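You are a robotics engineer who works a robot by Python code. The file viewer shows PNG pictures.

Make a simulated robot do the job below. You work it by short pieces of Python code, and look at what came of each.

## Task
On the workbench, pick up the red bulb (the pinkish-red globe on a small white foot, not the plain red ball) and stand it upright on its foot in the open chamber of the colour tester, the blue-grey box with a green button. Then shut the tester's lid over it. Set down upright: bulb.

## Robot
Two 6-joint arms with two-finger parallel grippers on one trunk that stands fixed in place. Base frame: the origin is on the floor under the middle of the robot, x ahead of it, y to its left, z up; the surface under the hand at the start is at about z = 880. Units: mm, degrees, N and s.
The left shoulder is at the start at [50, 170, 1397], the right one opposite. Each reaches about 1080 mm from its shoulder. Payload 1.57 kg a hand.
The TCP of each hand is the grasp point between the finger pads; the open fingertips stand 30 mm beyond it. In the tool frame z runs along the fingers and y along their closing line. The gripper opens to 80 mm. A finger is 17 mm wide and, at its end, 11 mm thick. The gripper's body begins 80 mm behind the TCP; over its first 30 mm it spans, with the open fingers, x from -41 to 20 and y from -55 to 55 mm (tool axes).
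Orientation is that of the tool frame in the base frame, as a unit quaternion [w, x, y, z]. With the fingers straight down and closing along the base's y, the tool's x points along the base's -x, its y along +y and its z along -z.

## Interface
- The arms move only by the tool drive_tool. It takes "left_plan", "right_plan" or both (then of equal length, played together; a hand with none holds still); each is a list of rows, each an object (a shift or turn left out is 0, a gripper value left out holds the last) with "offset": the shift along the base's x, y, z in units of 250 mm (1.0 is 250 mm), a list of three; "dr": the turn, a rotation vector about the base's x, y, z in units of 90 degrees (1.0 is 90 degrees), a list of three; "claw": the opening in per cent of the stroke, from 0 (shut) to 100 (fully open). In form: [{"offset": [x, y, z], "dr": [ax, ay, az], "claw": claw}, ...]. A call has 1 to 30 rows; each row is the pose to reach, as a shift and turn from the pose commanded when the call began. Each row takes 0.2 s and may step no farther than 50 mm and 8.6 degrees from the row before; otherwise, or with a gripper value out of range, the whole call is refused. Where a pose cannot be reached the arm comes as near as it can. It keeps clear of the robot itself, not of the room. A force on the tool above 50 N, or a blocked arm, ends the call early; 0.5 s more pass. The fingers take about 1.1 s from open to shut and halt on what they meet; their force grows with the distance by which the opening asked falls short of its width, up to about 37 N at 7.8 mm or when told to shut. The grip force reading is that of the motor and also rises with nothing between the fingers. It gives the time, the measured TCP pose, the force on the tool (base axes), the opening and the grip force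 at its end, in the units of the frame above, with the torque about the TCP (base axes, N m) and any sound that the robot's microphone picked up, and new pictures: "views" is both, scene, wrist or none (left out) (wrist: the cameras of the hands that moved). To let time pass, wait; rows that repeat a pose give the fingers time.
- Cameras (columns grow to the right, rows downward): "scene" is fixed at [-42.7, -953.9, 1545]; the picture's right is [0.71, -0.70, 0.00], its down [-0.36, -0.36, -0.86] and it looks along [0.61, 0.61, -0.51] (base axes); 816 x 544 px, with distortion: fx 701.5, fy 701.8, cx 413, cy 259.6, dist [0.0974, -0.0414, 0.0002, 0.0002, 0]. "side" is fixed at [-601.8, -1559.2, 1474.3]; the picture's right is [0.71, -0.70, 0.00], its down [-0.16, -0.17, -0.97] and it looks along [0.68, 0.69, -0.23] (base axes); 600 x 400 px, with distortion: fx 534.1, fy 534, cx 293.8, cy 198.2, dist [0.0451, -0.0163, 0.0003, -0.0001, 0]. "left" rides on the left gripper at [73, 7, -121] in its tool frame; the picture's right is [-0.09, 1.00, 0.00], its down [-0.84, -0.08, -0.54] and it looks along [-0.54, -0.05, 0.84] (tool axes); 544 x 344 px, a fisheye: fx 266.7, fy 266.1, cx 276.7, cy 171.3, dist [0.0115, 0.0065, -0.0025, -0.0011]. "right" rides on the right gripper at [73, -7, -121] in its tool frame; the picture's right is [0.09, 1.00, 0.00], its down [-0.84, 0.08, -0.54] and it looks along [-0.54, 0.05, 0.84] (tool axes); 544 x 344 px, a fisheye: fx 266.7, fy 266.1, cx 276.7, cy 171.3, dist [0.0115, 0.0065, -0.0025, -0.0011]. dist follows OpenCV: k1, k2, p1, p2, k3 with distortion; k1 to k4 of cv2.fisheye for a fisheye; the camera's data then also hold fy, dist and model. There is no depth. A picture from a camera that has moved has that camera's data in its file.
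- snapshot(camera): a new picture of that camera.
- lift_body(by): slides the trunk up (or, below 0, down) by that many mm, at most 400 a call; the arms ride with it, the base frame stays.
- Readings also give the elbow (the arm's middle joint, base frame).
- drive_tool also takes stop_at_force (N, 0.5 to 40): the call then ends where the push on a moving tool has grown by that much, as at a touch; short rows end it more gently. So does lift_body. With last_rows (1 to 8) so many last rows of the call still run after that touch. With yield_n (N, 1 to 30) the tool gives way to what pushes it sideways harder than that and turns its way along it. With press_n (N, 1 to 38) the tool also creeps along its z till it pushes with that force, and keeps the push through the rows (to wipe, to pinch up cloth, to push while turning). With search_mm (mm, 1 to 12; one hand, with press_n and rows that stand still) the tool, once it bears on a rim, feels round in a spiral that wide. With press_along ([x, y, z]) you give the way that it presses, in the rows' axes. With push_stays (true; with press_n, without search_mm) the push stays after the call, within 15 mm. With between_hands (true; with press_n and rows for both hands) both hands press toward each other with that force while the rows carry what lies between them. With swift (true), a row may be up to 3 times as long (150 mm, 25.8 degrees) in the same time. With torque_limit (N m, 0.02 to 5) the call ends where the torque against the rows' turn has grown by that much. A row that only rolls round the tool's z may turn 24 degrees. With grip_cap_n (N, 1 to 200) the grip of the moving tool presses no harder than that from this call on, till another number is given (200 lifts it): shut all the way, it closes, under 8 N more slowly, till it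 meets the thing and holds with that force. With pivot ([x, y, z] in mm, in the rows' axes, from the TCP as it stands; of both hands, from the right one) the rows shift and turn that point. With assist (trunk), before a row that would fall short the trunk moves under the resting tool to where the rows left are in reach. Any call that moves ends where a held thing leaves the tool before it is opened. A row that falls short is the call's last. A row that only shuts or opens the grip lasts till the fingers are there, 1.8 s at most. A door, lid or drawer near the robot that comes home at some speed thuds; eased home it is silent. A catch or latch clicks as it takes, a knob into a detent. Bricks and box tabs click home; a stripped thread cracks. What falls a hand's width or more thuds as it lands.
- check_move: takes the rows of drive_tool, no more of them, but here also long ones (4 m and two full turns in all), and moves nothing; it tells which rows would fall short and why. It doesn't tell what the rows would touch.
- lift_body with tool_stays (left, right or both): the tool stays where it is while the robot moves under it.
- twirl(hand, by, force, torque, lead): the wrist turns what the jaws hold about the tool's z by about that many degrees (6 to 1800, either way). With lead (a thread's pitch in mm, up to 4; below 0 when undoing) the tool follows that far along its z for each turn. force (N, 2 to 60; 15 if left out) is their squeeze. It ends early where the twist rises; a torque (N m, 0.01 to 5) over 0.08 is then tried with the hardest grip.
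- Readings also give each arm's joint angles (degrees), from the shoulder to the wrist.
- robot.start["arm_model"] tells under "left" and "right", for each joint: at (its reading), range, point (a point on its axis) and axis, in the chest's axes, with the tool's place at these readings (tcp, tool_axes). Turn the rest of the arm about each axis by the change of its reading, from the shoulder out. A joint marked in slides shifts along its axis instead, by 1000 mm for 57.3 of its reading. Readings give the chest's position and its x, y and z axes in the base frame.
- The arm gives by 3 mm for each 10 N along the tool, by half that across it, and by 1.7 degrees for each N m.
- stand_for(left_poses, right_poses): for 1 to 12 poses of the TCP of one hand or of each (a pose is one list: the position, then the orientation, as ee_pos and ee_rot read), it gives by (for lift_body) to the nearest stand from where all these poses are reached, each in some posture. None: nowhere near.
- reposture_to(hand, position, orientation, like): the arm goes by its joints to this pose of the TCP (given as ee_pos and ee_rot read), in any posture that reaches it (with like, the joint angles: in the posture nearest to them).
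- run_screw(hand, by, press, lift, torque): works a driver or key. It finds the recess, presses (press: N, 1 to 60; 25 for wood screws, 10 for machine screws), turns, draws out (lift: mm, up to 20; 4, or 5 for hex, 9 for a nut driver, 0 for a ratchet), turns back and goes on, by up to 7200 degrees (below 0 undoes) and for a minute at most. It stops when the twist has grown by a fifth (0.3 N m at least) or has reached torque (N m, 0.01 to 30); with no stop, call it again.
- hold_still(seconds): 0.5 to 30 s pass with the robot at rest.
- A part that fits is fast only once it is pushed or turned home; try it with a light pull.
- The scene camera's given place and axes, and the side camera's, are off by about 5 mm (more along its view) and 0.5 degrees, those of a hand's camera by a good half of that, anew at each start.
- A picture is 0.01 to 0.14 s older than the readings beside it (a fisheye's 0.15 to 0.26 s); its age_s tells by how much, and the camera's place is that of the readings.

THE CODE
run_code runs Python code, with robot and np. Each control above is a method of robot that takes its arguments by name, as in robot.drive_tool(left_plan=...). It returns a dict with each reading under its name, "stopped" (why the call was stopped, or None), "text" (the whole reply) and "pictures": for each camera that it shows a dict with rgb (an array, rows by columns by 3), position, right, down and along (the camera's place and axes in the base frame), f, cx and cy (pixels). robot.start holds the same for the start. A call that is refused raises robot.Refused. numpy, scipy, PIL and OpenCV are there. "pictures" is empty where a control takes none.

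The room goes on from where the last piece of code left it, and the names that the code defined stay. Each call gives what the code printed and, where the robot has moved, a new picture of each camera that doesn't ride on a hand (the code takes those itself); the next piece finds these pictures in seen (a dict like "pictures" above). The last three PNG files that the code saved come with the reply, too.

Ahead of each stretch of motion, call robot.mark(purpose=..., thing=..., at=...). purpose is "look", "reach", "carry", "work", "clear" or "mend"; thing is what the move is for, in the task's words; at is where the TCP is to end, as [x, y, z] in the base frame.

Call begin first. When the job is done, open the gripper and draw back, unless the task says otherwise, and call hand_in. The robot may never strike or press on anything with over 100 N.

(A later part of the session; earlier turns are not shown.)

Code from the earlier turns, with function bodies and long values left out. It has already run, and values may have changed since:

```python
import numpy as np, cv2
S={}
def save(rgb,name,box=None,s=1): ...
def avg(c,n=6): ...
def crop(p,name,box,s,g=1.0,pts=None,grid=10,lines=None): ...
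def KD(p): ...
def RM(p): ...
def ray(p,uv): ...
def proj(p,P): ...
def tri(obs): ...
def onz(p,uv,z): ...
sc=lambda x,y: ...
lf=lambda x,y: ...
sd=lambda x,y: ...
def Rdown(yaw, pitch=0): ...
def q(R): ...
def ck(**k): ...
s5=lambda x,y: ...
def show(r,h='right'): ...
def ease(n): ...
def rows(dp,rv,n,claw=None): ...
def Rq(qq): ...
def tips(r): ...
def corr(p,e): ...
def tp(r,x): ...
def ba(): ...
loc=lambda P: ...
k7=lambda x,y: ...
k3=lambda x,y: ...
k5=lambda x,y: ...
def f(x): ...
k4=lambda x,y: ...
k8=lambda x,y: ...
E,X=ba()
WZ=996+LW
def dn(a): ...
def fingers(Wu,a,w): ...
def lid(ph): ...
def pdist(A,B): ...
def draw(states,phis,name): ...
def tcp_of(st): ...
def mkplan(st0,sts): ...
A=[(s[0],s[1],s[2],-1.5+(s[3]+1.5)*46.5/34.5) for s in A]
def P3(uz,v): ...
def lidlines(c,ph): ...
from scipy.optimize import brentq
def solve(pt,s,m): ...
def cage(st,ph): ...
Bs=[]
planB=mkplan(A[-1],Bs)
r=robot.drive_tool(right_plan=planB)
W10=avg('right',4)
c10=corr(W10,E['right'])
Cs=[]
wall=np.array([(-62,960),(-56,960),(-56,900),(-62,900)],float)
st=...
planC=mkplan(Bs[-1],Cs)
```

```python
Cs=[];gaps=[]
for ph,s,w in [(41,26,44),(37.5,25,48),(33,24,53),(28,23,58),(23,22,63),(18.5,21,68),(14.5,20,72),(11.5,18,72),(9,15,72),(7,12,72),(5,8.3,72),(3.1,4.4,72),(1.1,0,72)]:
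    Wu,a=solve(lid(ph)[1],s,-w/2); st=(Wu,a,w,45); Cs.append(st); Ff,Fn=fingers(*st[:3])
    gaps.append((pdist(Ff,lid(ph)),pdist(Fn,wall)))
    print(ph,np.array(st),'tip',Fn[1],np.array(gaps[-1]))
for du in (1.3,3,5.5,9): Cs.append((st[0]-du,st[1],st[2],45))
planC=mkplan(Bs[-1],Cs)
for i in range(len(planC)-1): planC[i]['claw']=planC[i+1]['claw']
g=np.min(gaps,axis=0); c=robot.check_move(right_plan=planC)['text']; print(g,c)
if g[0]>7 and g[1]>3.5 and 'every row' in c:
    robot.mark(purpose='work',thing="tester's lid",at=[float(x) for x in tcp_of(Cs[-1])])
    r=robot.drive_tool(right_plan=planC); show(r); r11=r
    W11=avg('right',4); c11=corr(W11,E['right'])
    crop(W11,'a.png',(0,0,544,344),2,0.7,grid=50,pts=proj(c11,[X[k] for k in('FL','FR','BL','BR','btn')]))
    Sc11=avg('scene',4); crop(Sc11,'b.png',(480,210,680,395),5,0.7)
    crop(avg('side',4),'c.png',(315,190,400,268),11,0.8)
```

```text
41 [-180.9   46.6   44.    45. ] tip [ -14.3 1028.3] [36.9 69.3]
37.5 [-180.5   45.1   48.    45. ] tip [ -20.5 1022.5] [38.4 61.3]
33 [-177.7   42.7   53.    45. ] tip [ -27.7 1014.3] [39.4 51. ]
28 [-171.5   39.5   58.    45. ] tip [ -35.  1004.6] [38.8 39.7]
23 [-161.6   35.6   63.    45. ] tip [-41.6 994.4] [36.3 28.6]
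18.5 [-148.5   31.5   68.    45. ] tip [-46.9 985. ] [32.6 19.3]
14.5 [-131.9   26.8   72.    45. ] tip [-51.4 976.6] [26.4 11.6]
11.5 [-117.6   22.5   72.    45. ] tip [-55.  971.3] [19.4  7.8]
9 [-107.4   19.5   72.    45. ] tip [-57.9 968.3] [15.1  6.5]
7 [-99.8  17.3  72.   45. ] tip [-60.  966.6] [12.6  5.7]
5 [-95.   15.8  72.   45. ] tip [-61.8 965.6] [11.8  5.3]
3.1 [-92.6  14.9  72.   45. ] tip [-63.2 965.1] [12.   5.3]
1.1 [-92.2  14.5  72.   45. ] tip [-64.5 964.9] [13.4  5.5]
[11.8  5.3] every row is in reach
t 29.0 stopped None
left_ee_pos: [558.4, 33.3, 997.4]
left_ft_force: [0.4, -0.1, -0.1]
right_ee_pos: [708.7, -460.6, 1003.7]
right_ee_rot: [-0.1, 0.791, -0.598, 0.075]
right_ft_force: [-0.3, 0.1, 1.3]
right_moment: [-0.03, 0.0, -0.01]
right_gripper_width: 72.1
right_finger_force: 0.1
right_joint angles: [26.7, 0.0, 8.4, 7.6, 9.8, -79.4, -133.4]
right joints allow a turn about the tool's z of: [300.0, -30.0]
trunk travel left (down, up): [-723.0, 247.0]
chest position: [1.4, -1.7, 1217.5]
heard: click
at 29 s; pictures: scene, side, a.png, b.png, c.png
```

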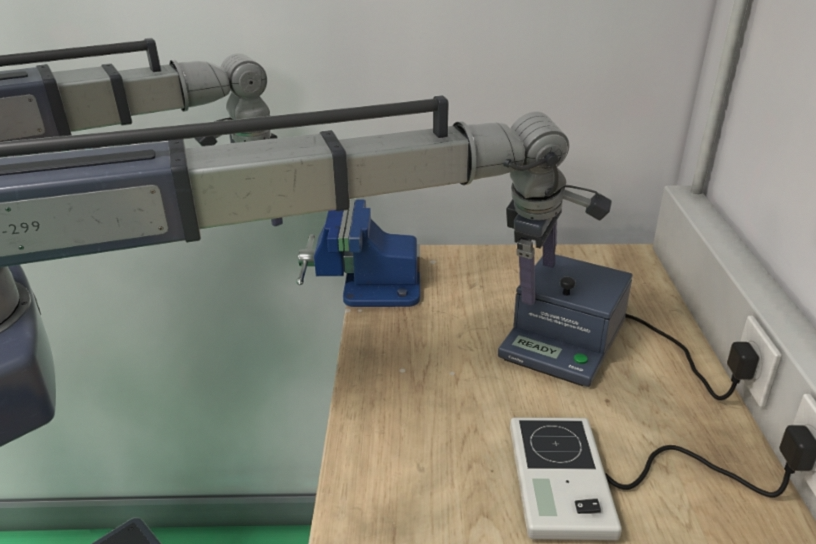

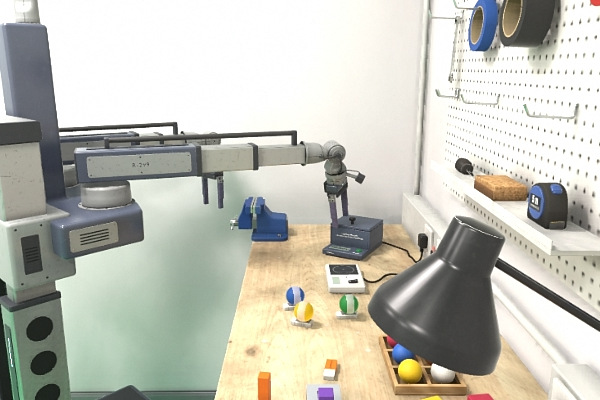

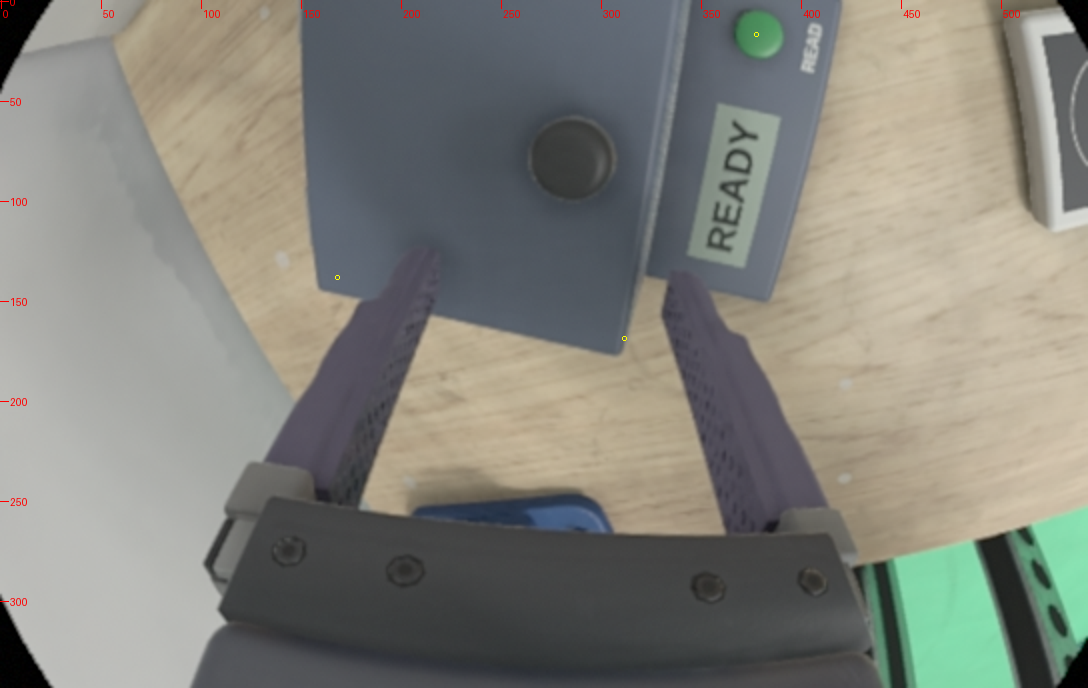

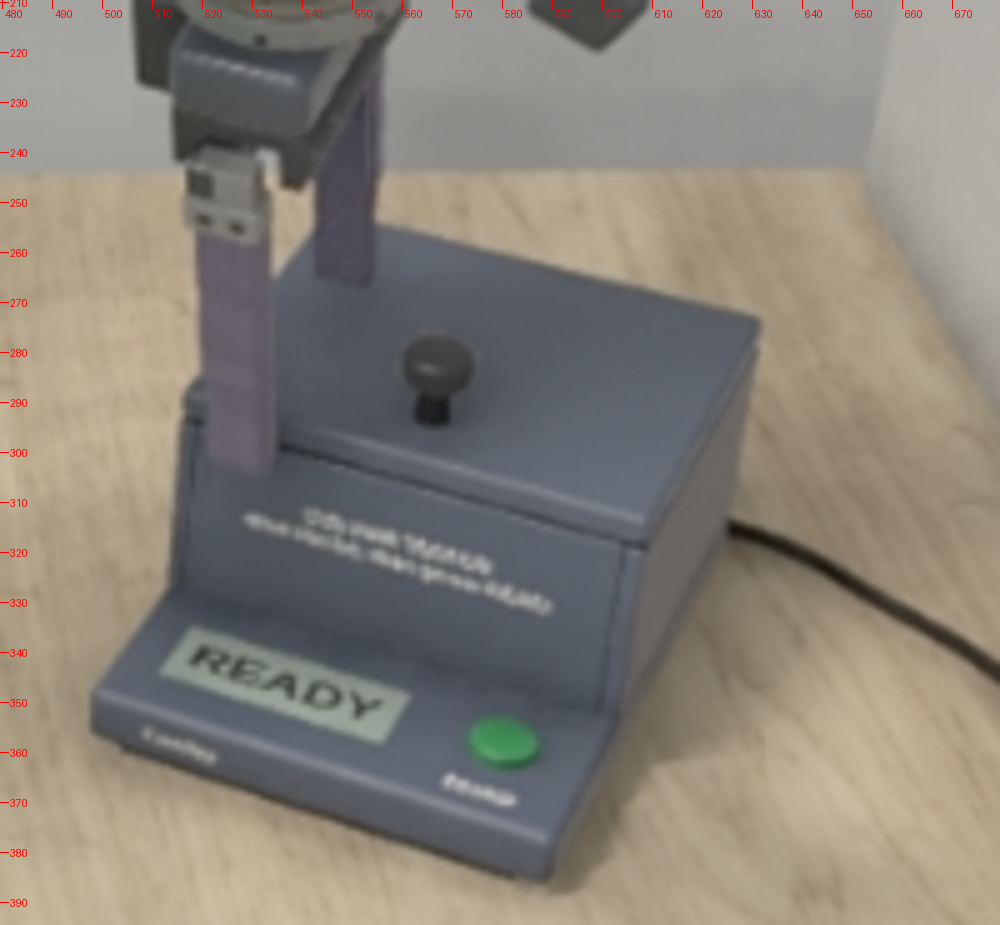

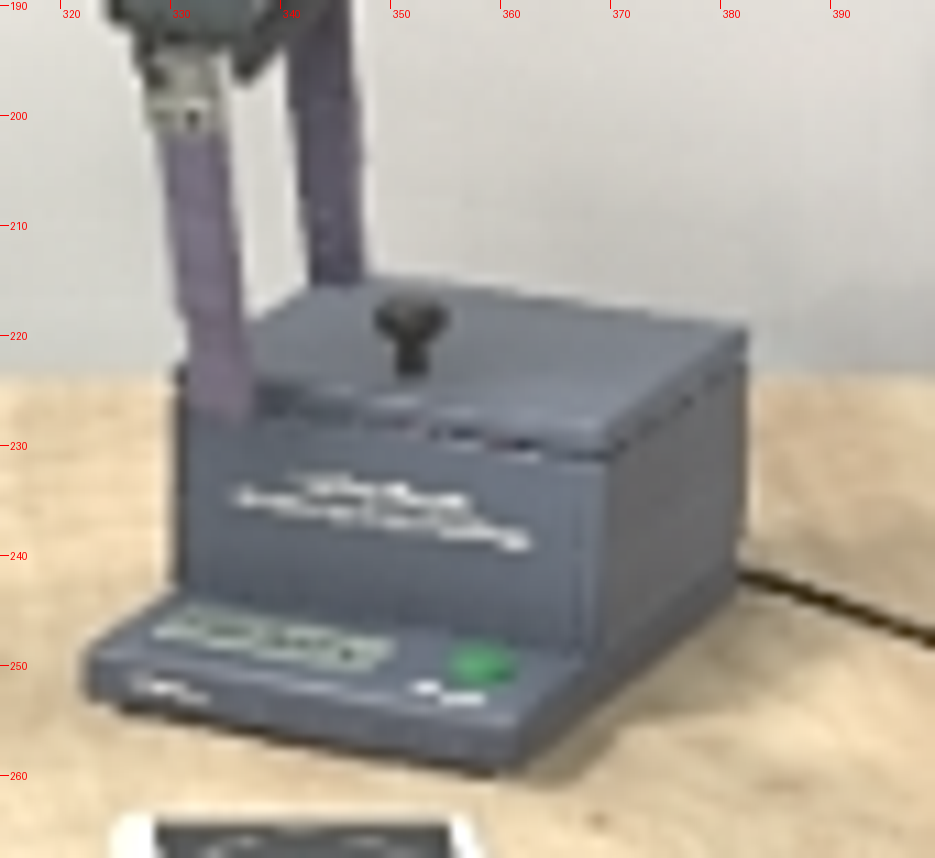

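```python
p=np.array(r11['right_ee_pos'])
robot.mark(purpose='clear',thing="tester's lid",at=[float(p[0]),float(p[1]),float(p[2]+140)])
r=robot.lift_body(by=140); show(r)
Sf=avg('scene',5); crop(Sf,'b.png',(490,235,650,395),6,0.7)
Df=avg('side',4)
save(np.hstack([S['side']['rgb'][170:400,215:500],Df['rgb'][170:400,215:500]]),'c.png',s=2.2)
```

```text
t 31.2 stopped None
left_ee_pos: [557.3, 34.5, 1137.0]
left_ft_force: [0.6, -1.0, -0.9]
right_ee_pos: [708.6, -461.0, 1143.5]
right_ee_rot: [-0.1, 0.791, -0.598, 0.075]
right_ft_force: [0.3, 0.0, -0.3]
right_moment: [0.02, -0.03, 0.0]
right_gripper_width: 72.1
right_finger_force: 0.1
right_joint angles: [26.7, 0.0, 8.4, 7.6, 9.8, -79.4, -133.4]
trunk travel left (down, up): [-863.0, 107.0]
chest position: [1.3, -0.4, 1358.4]
at 31 s; pictures: scene, side, b.png, c.png
```

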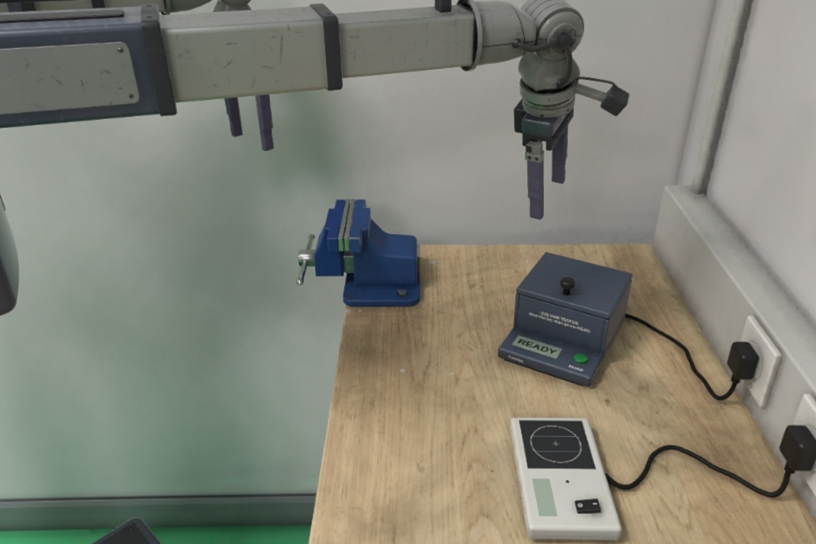

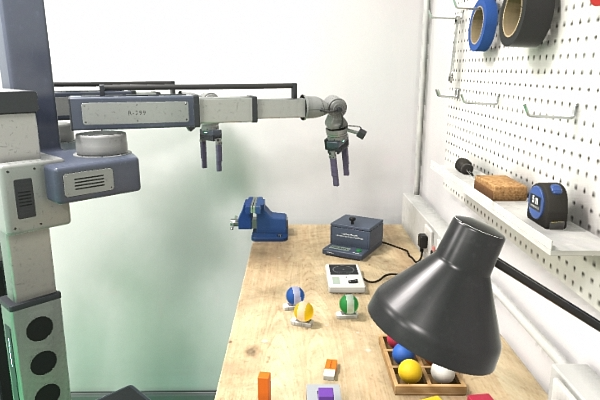

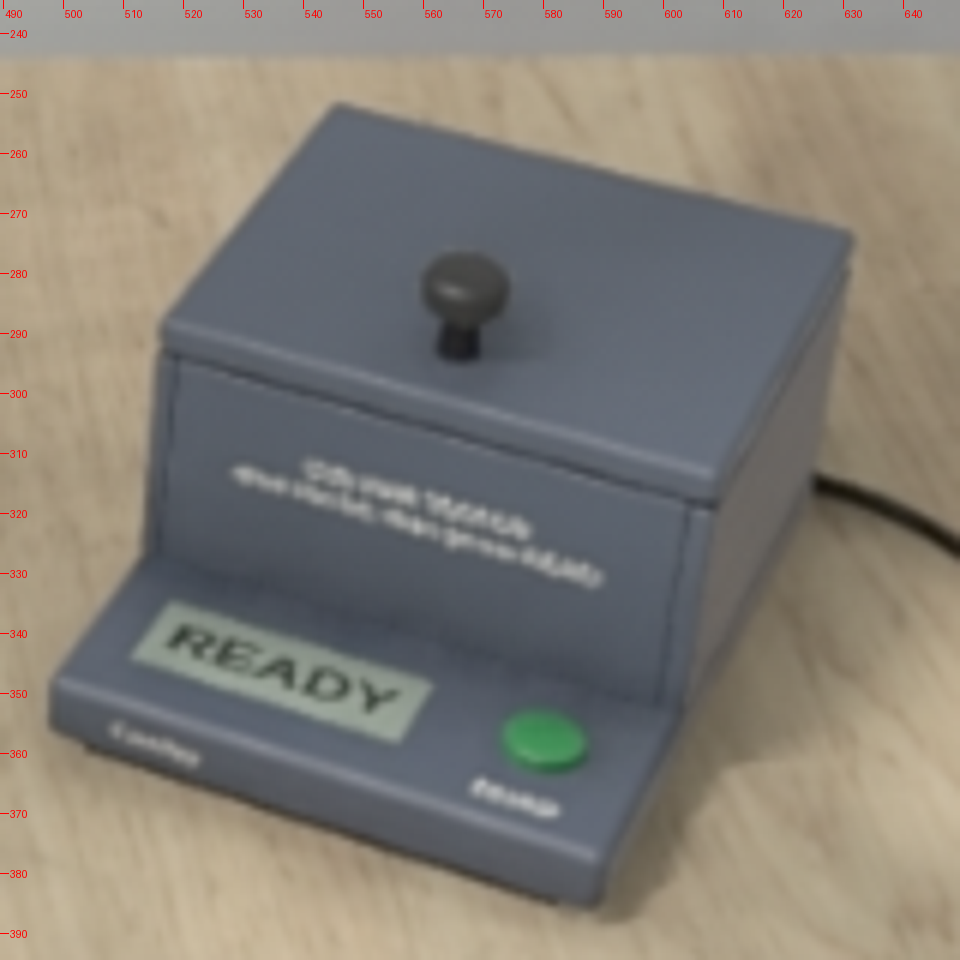

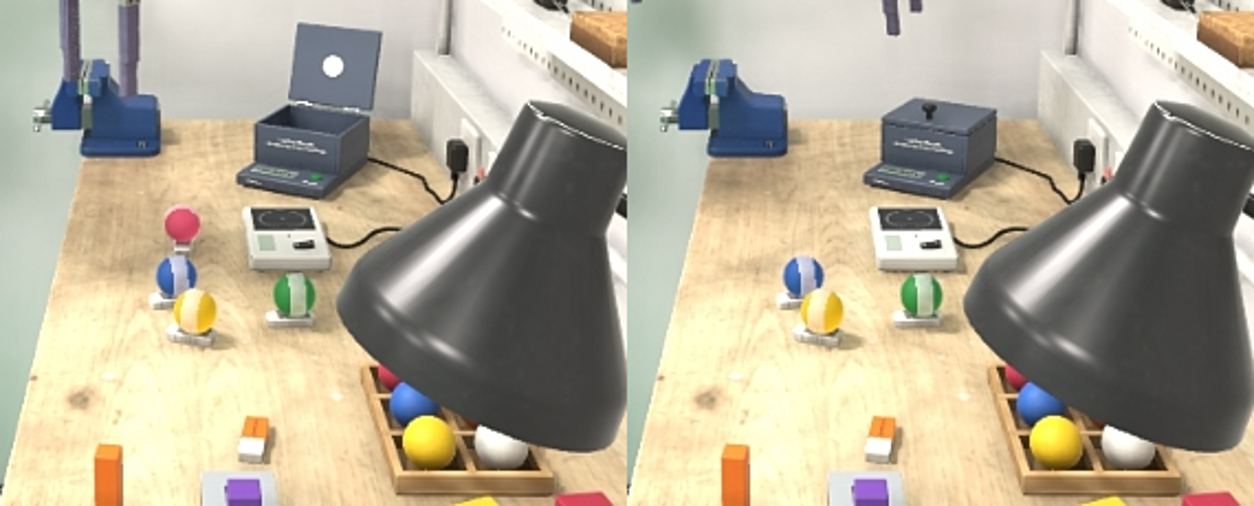

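Request:
hand_in()

```text
Handed in.
```

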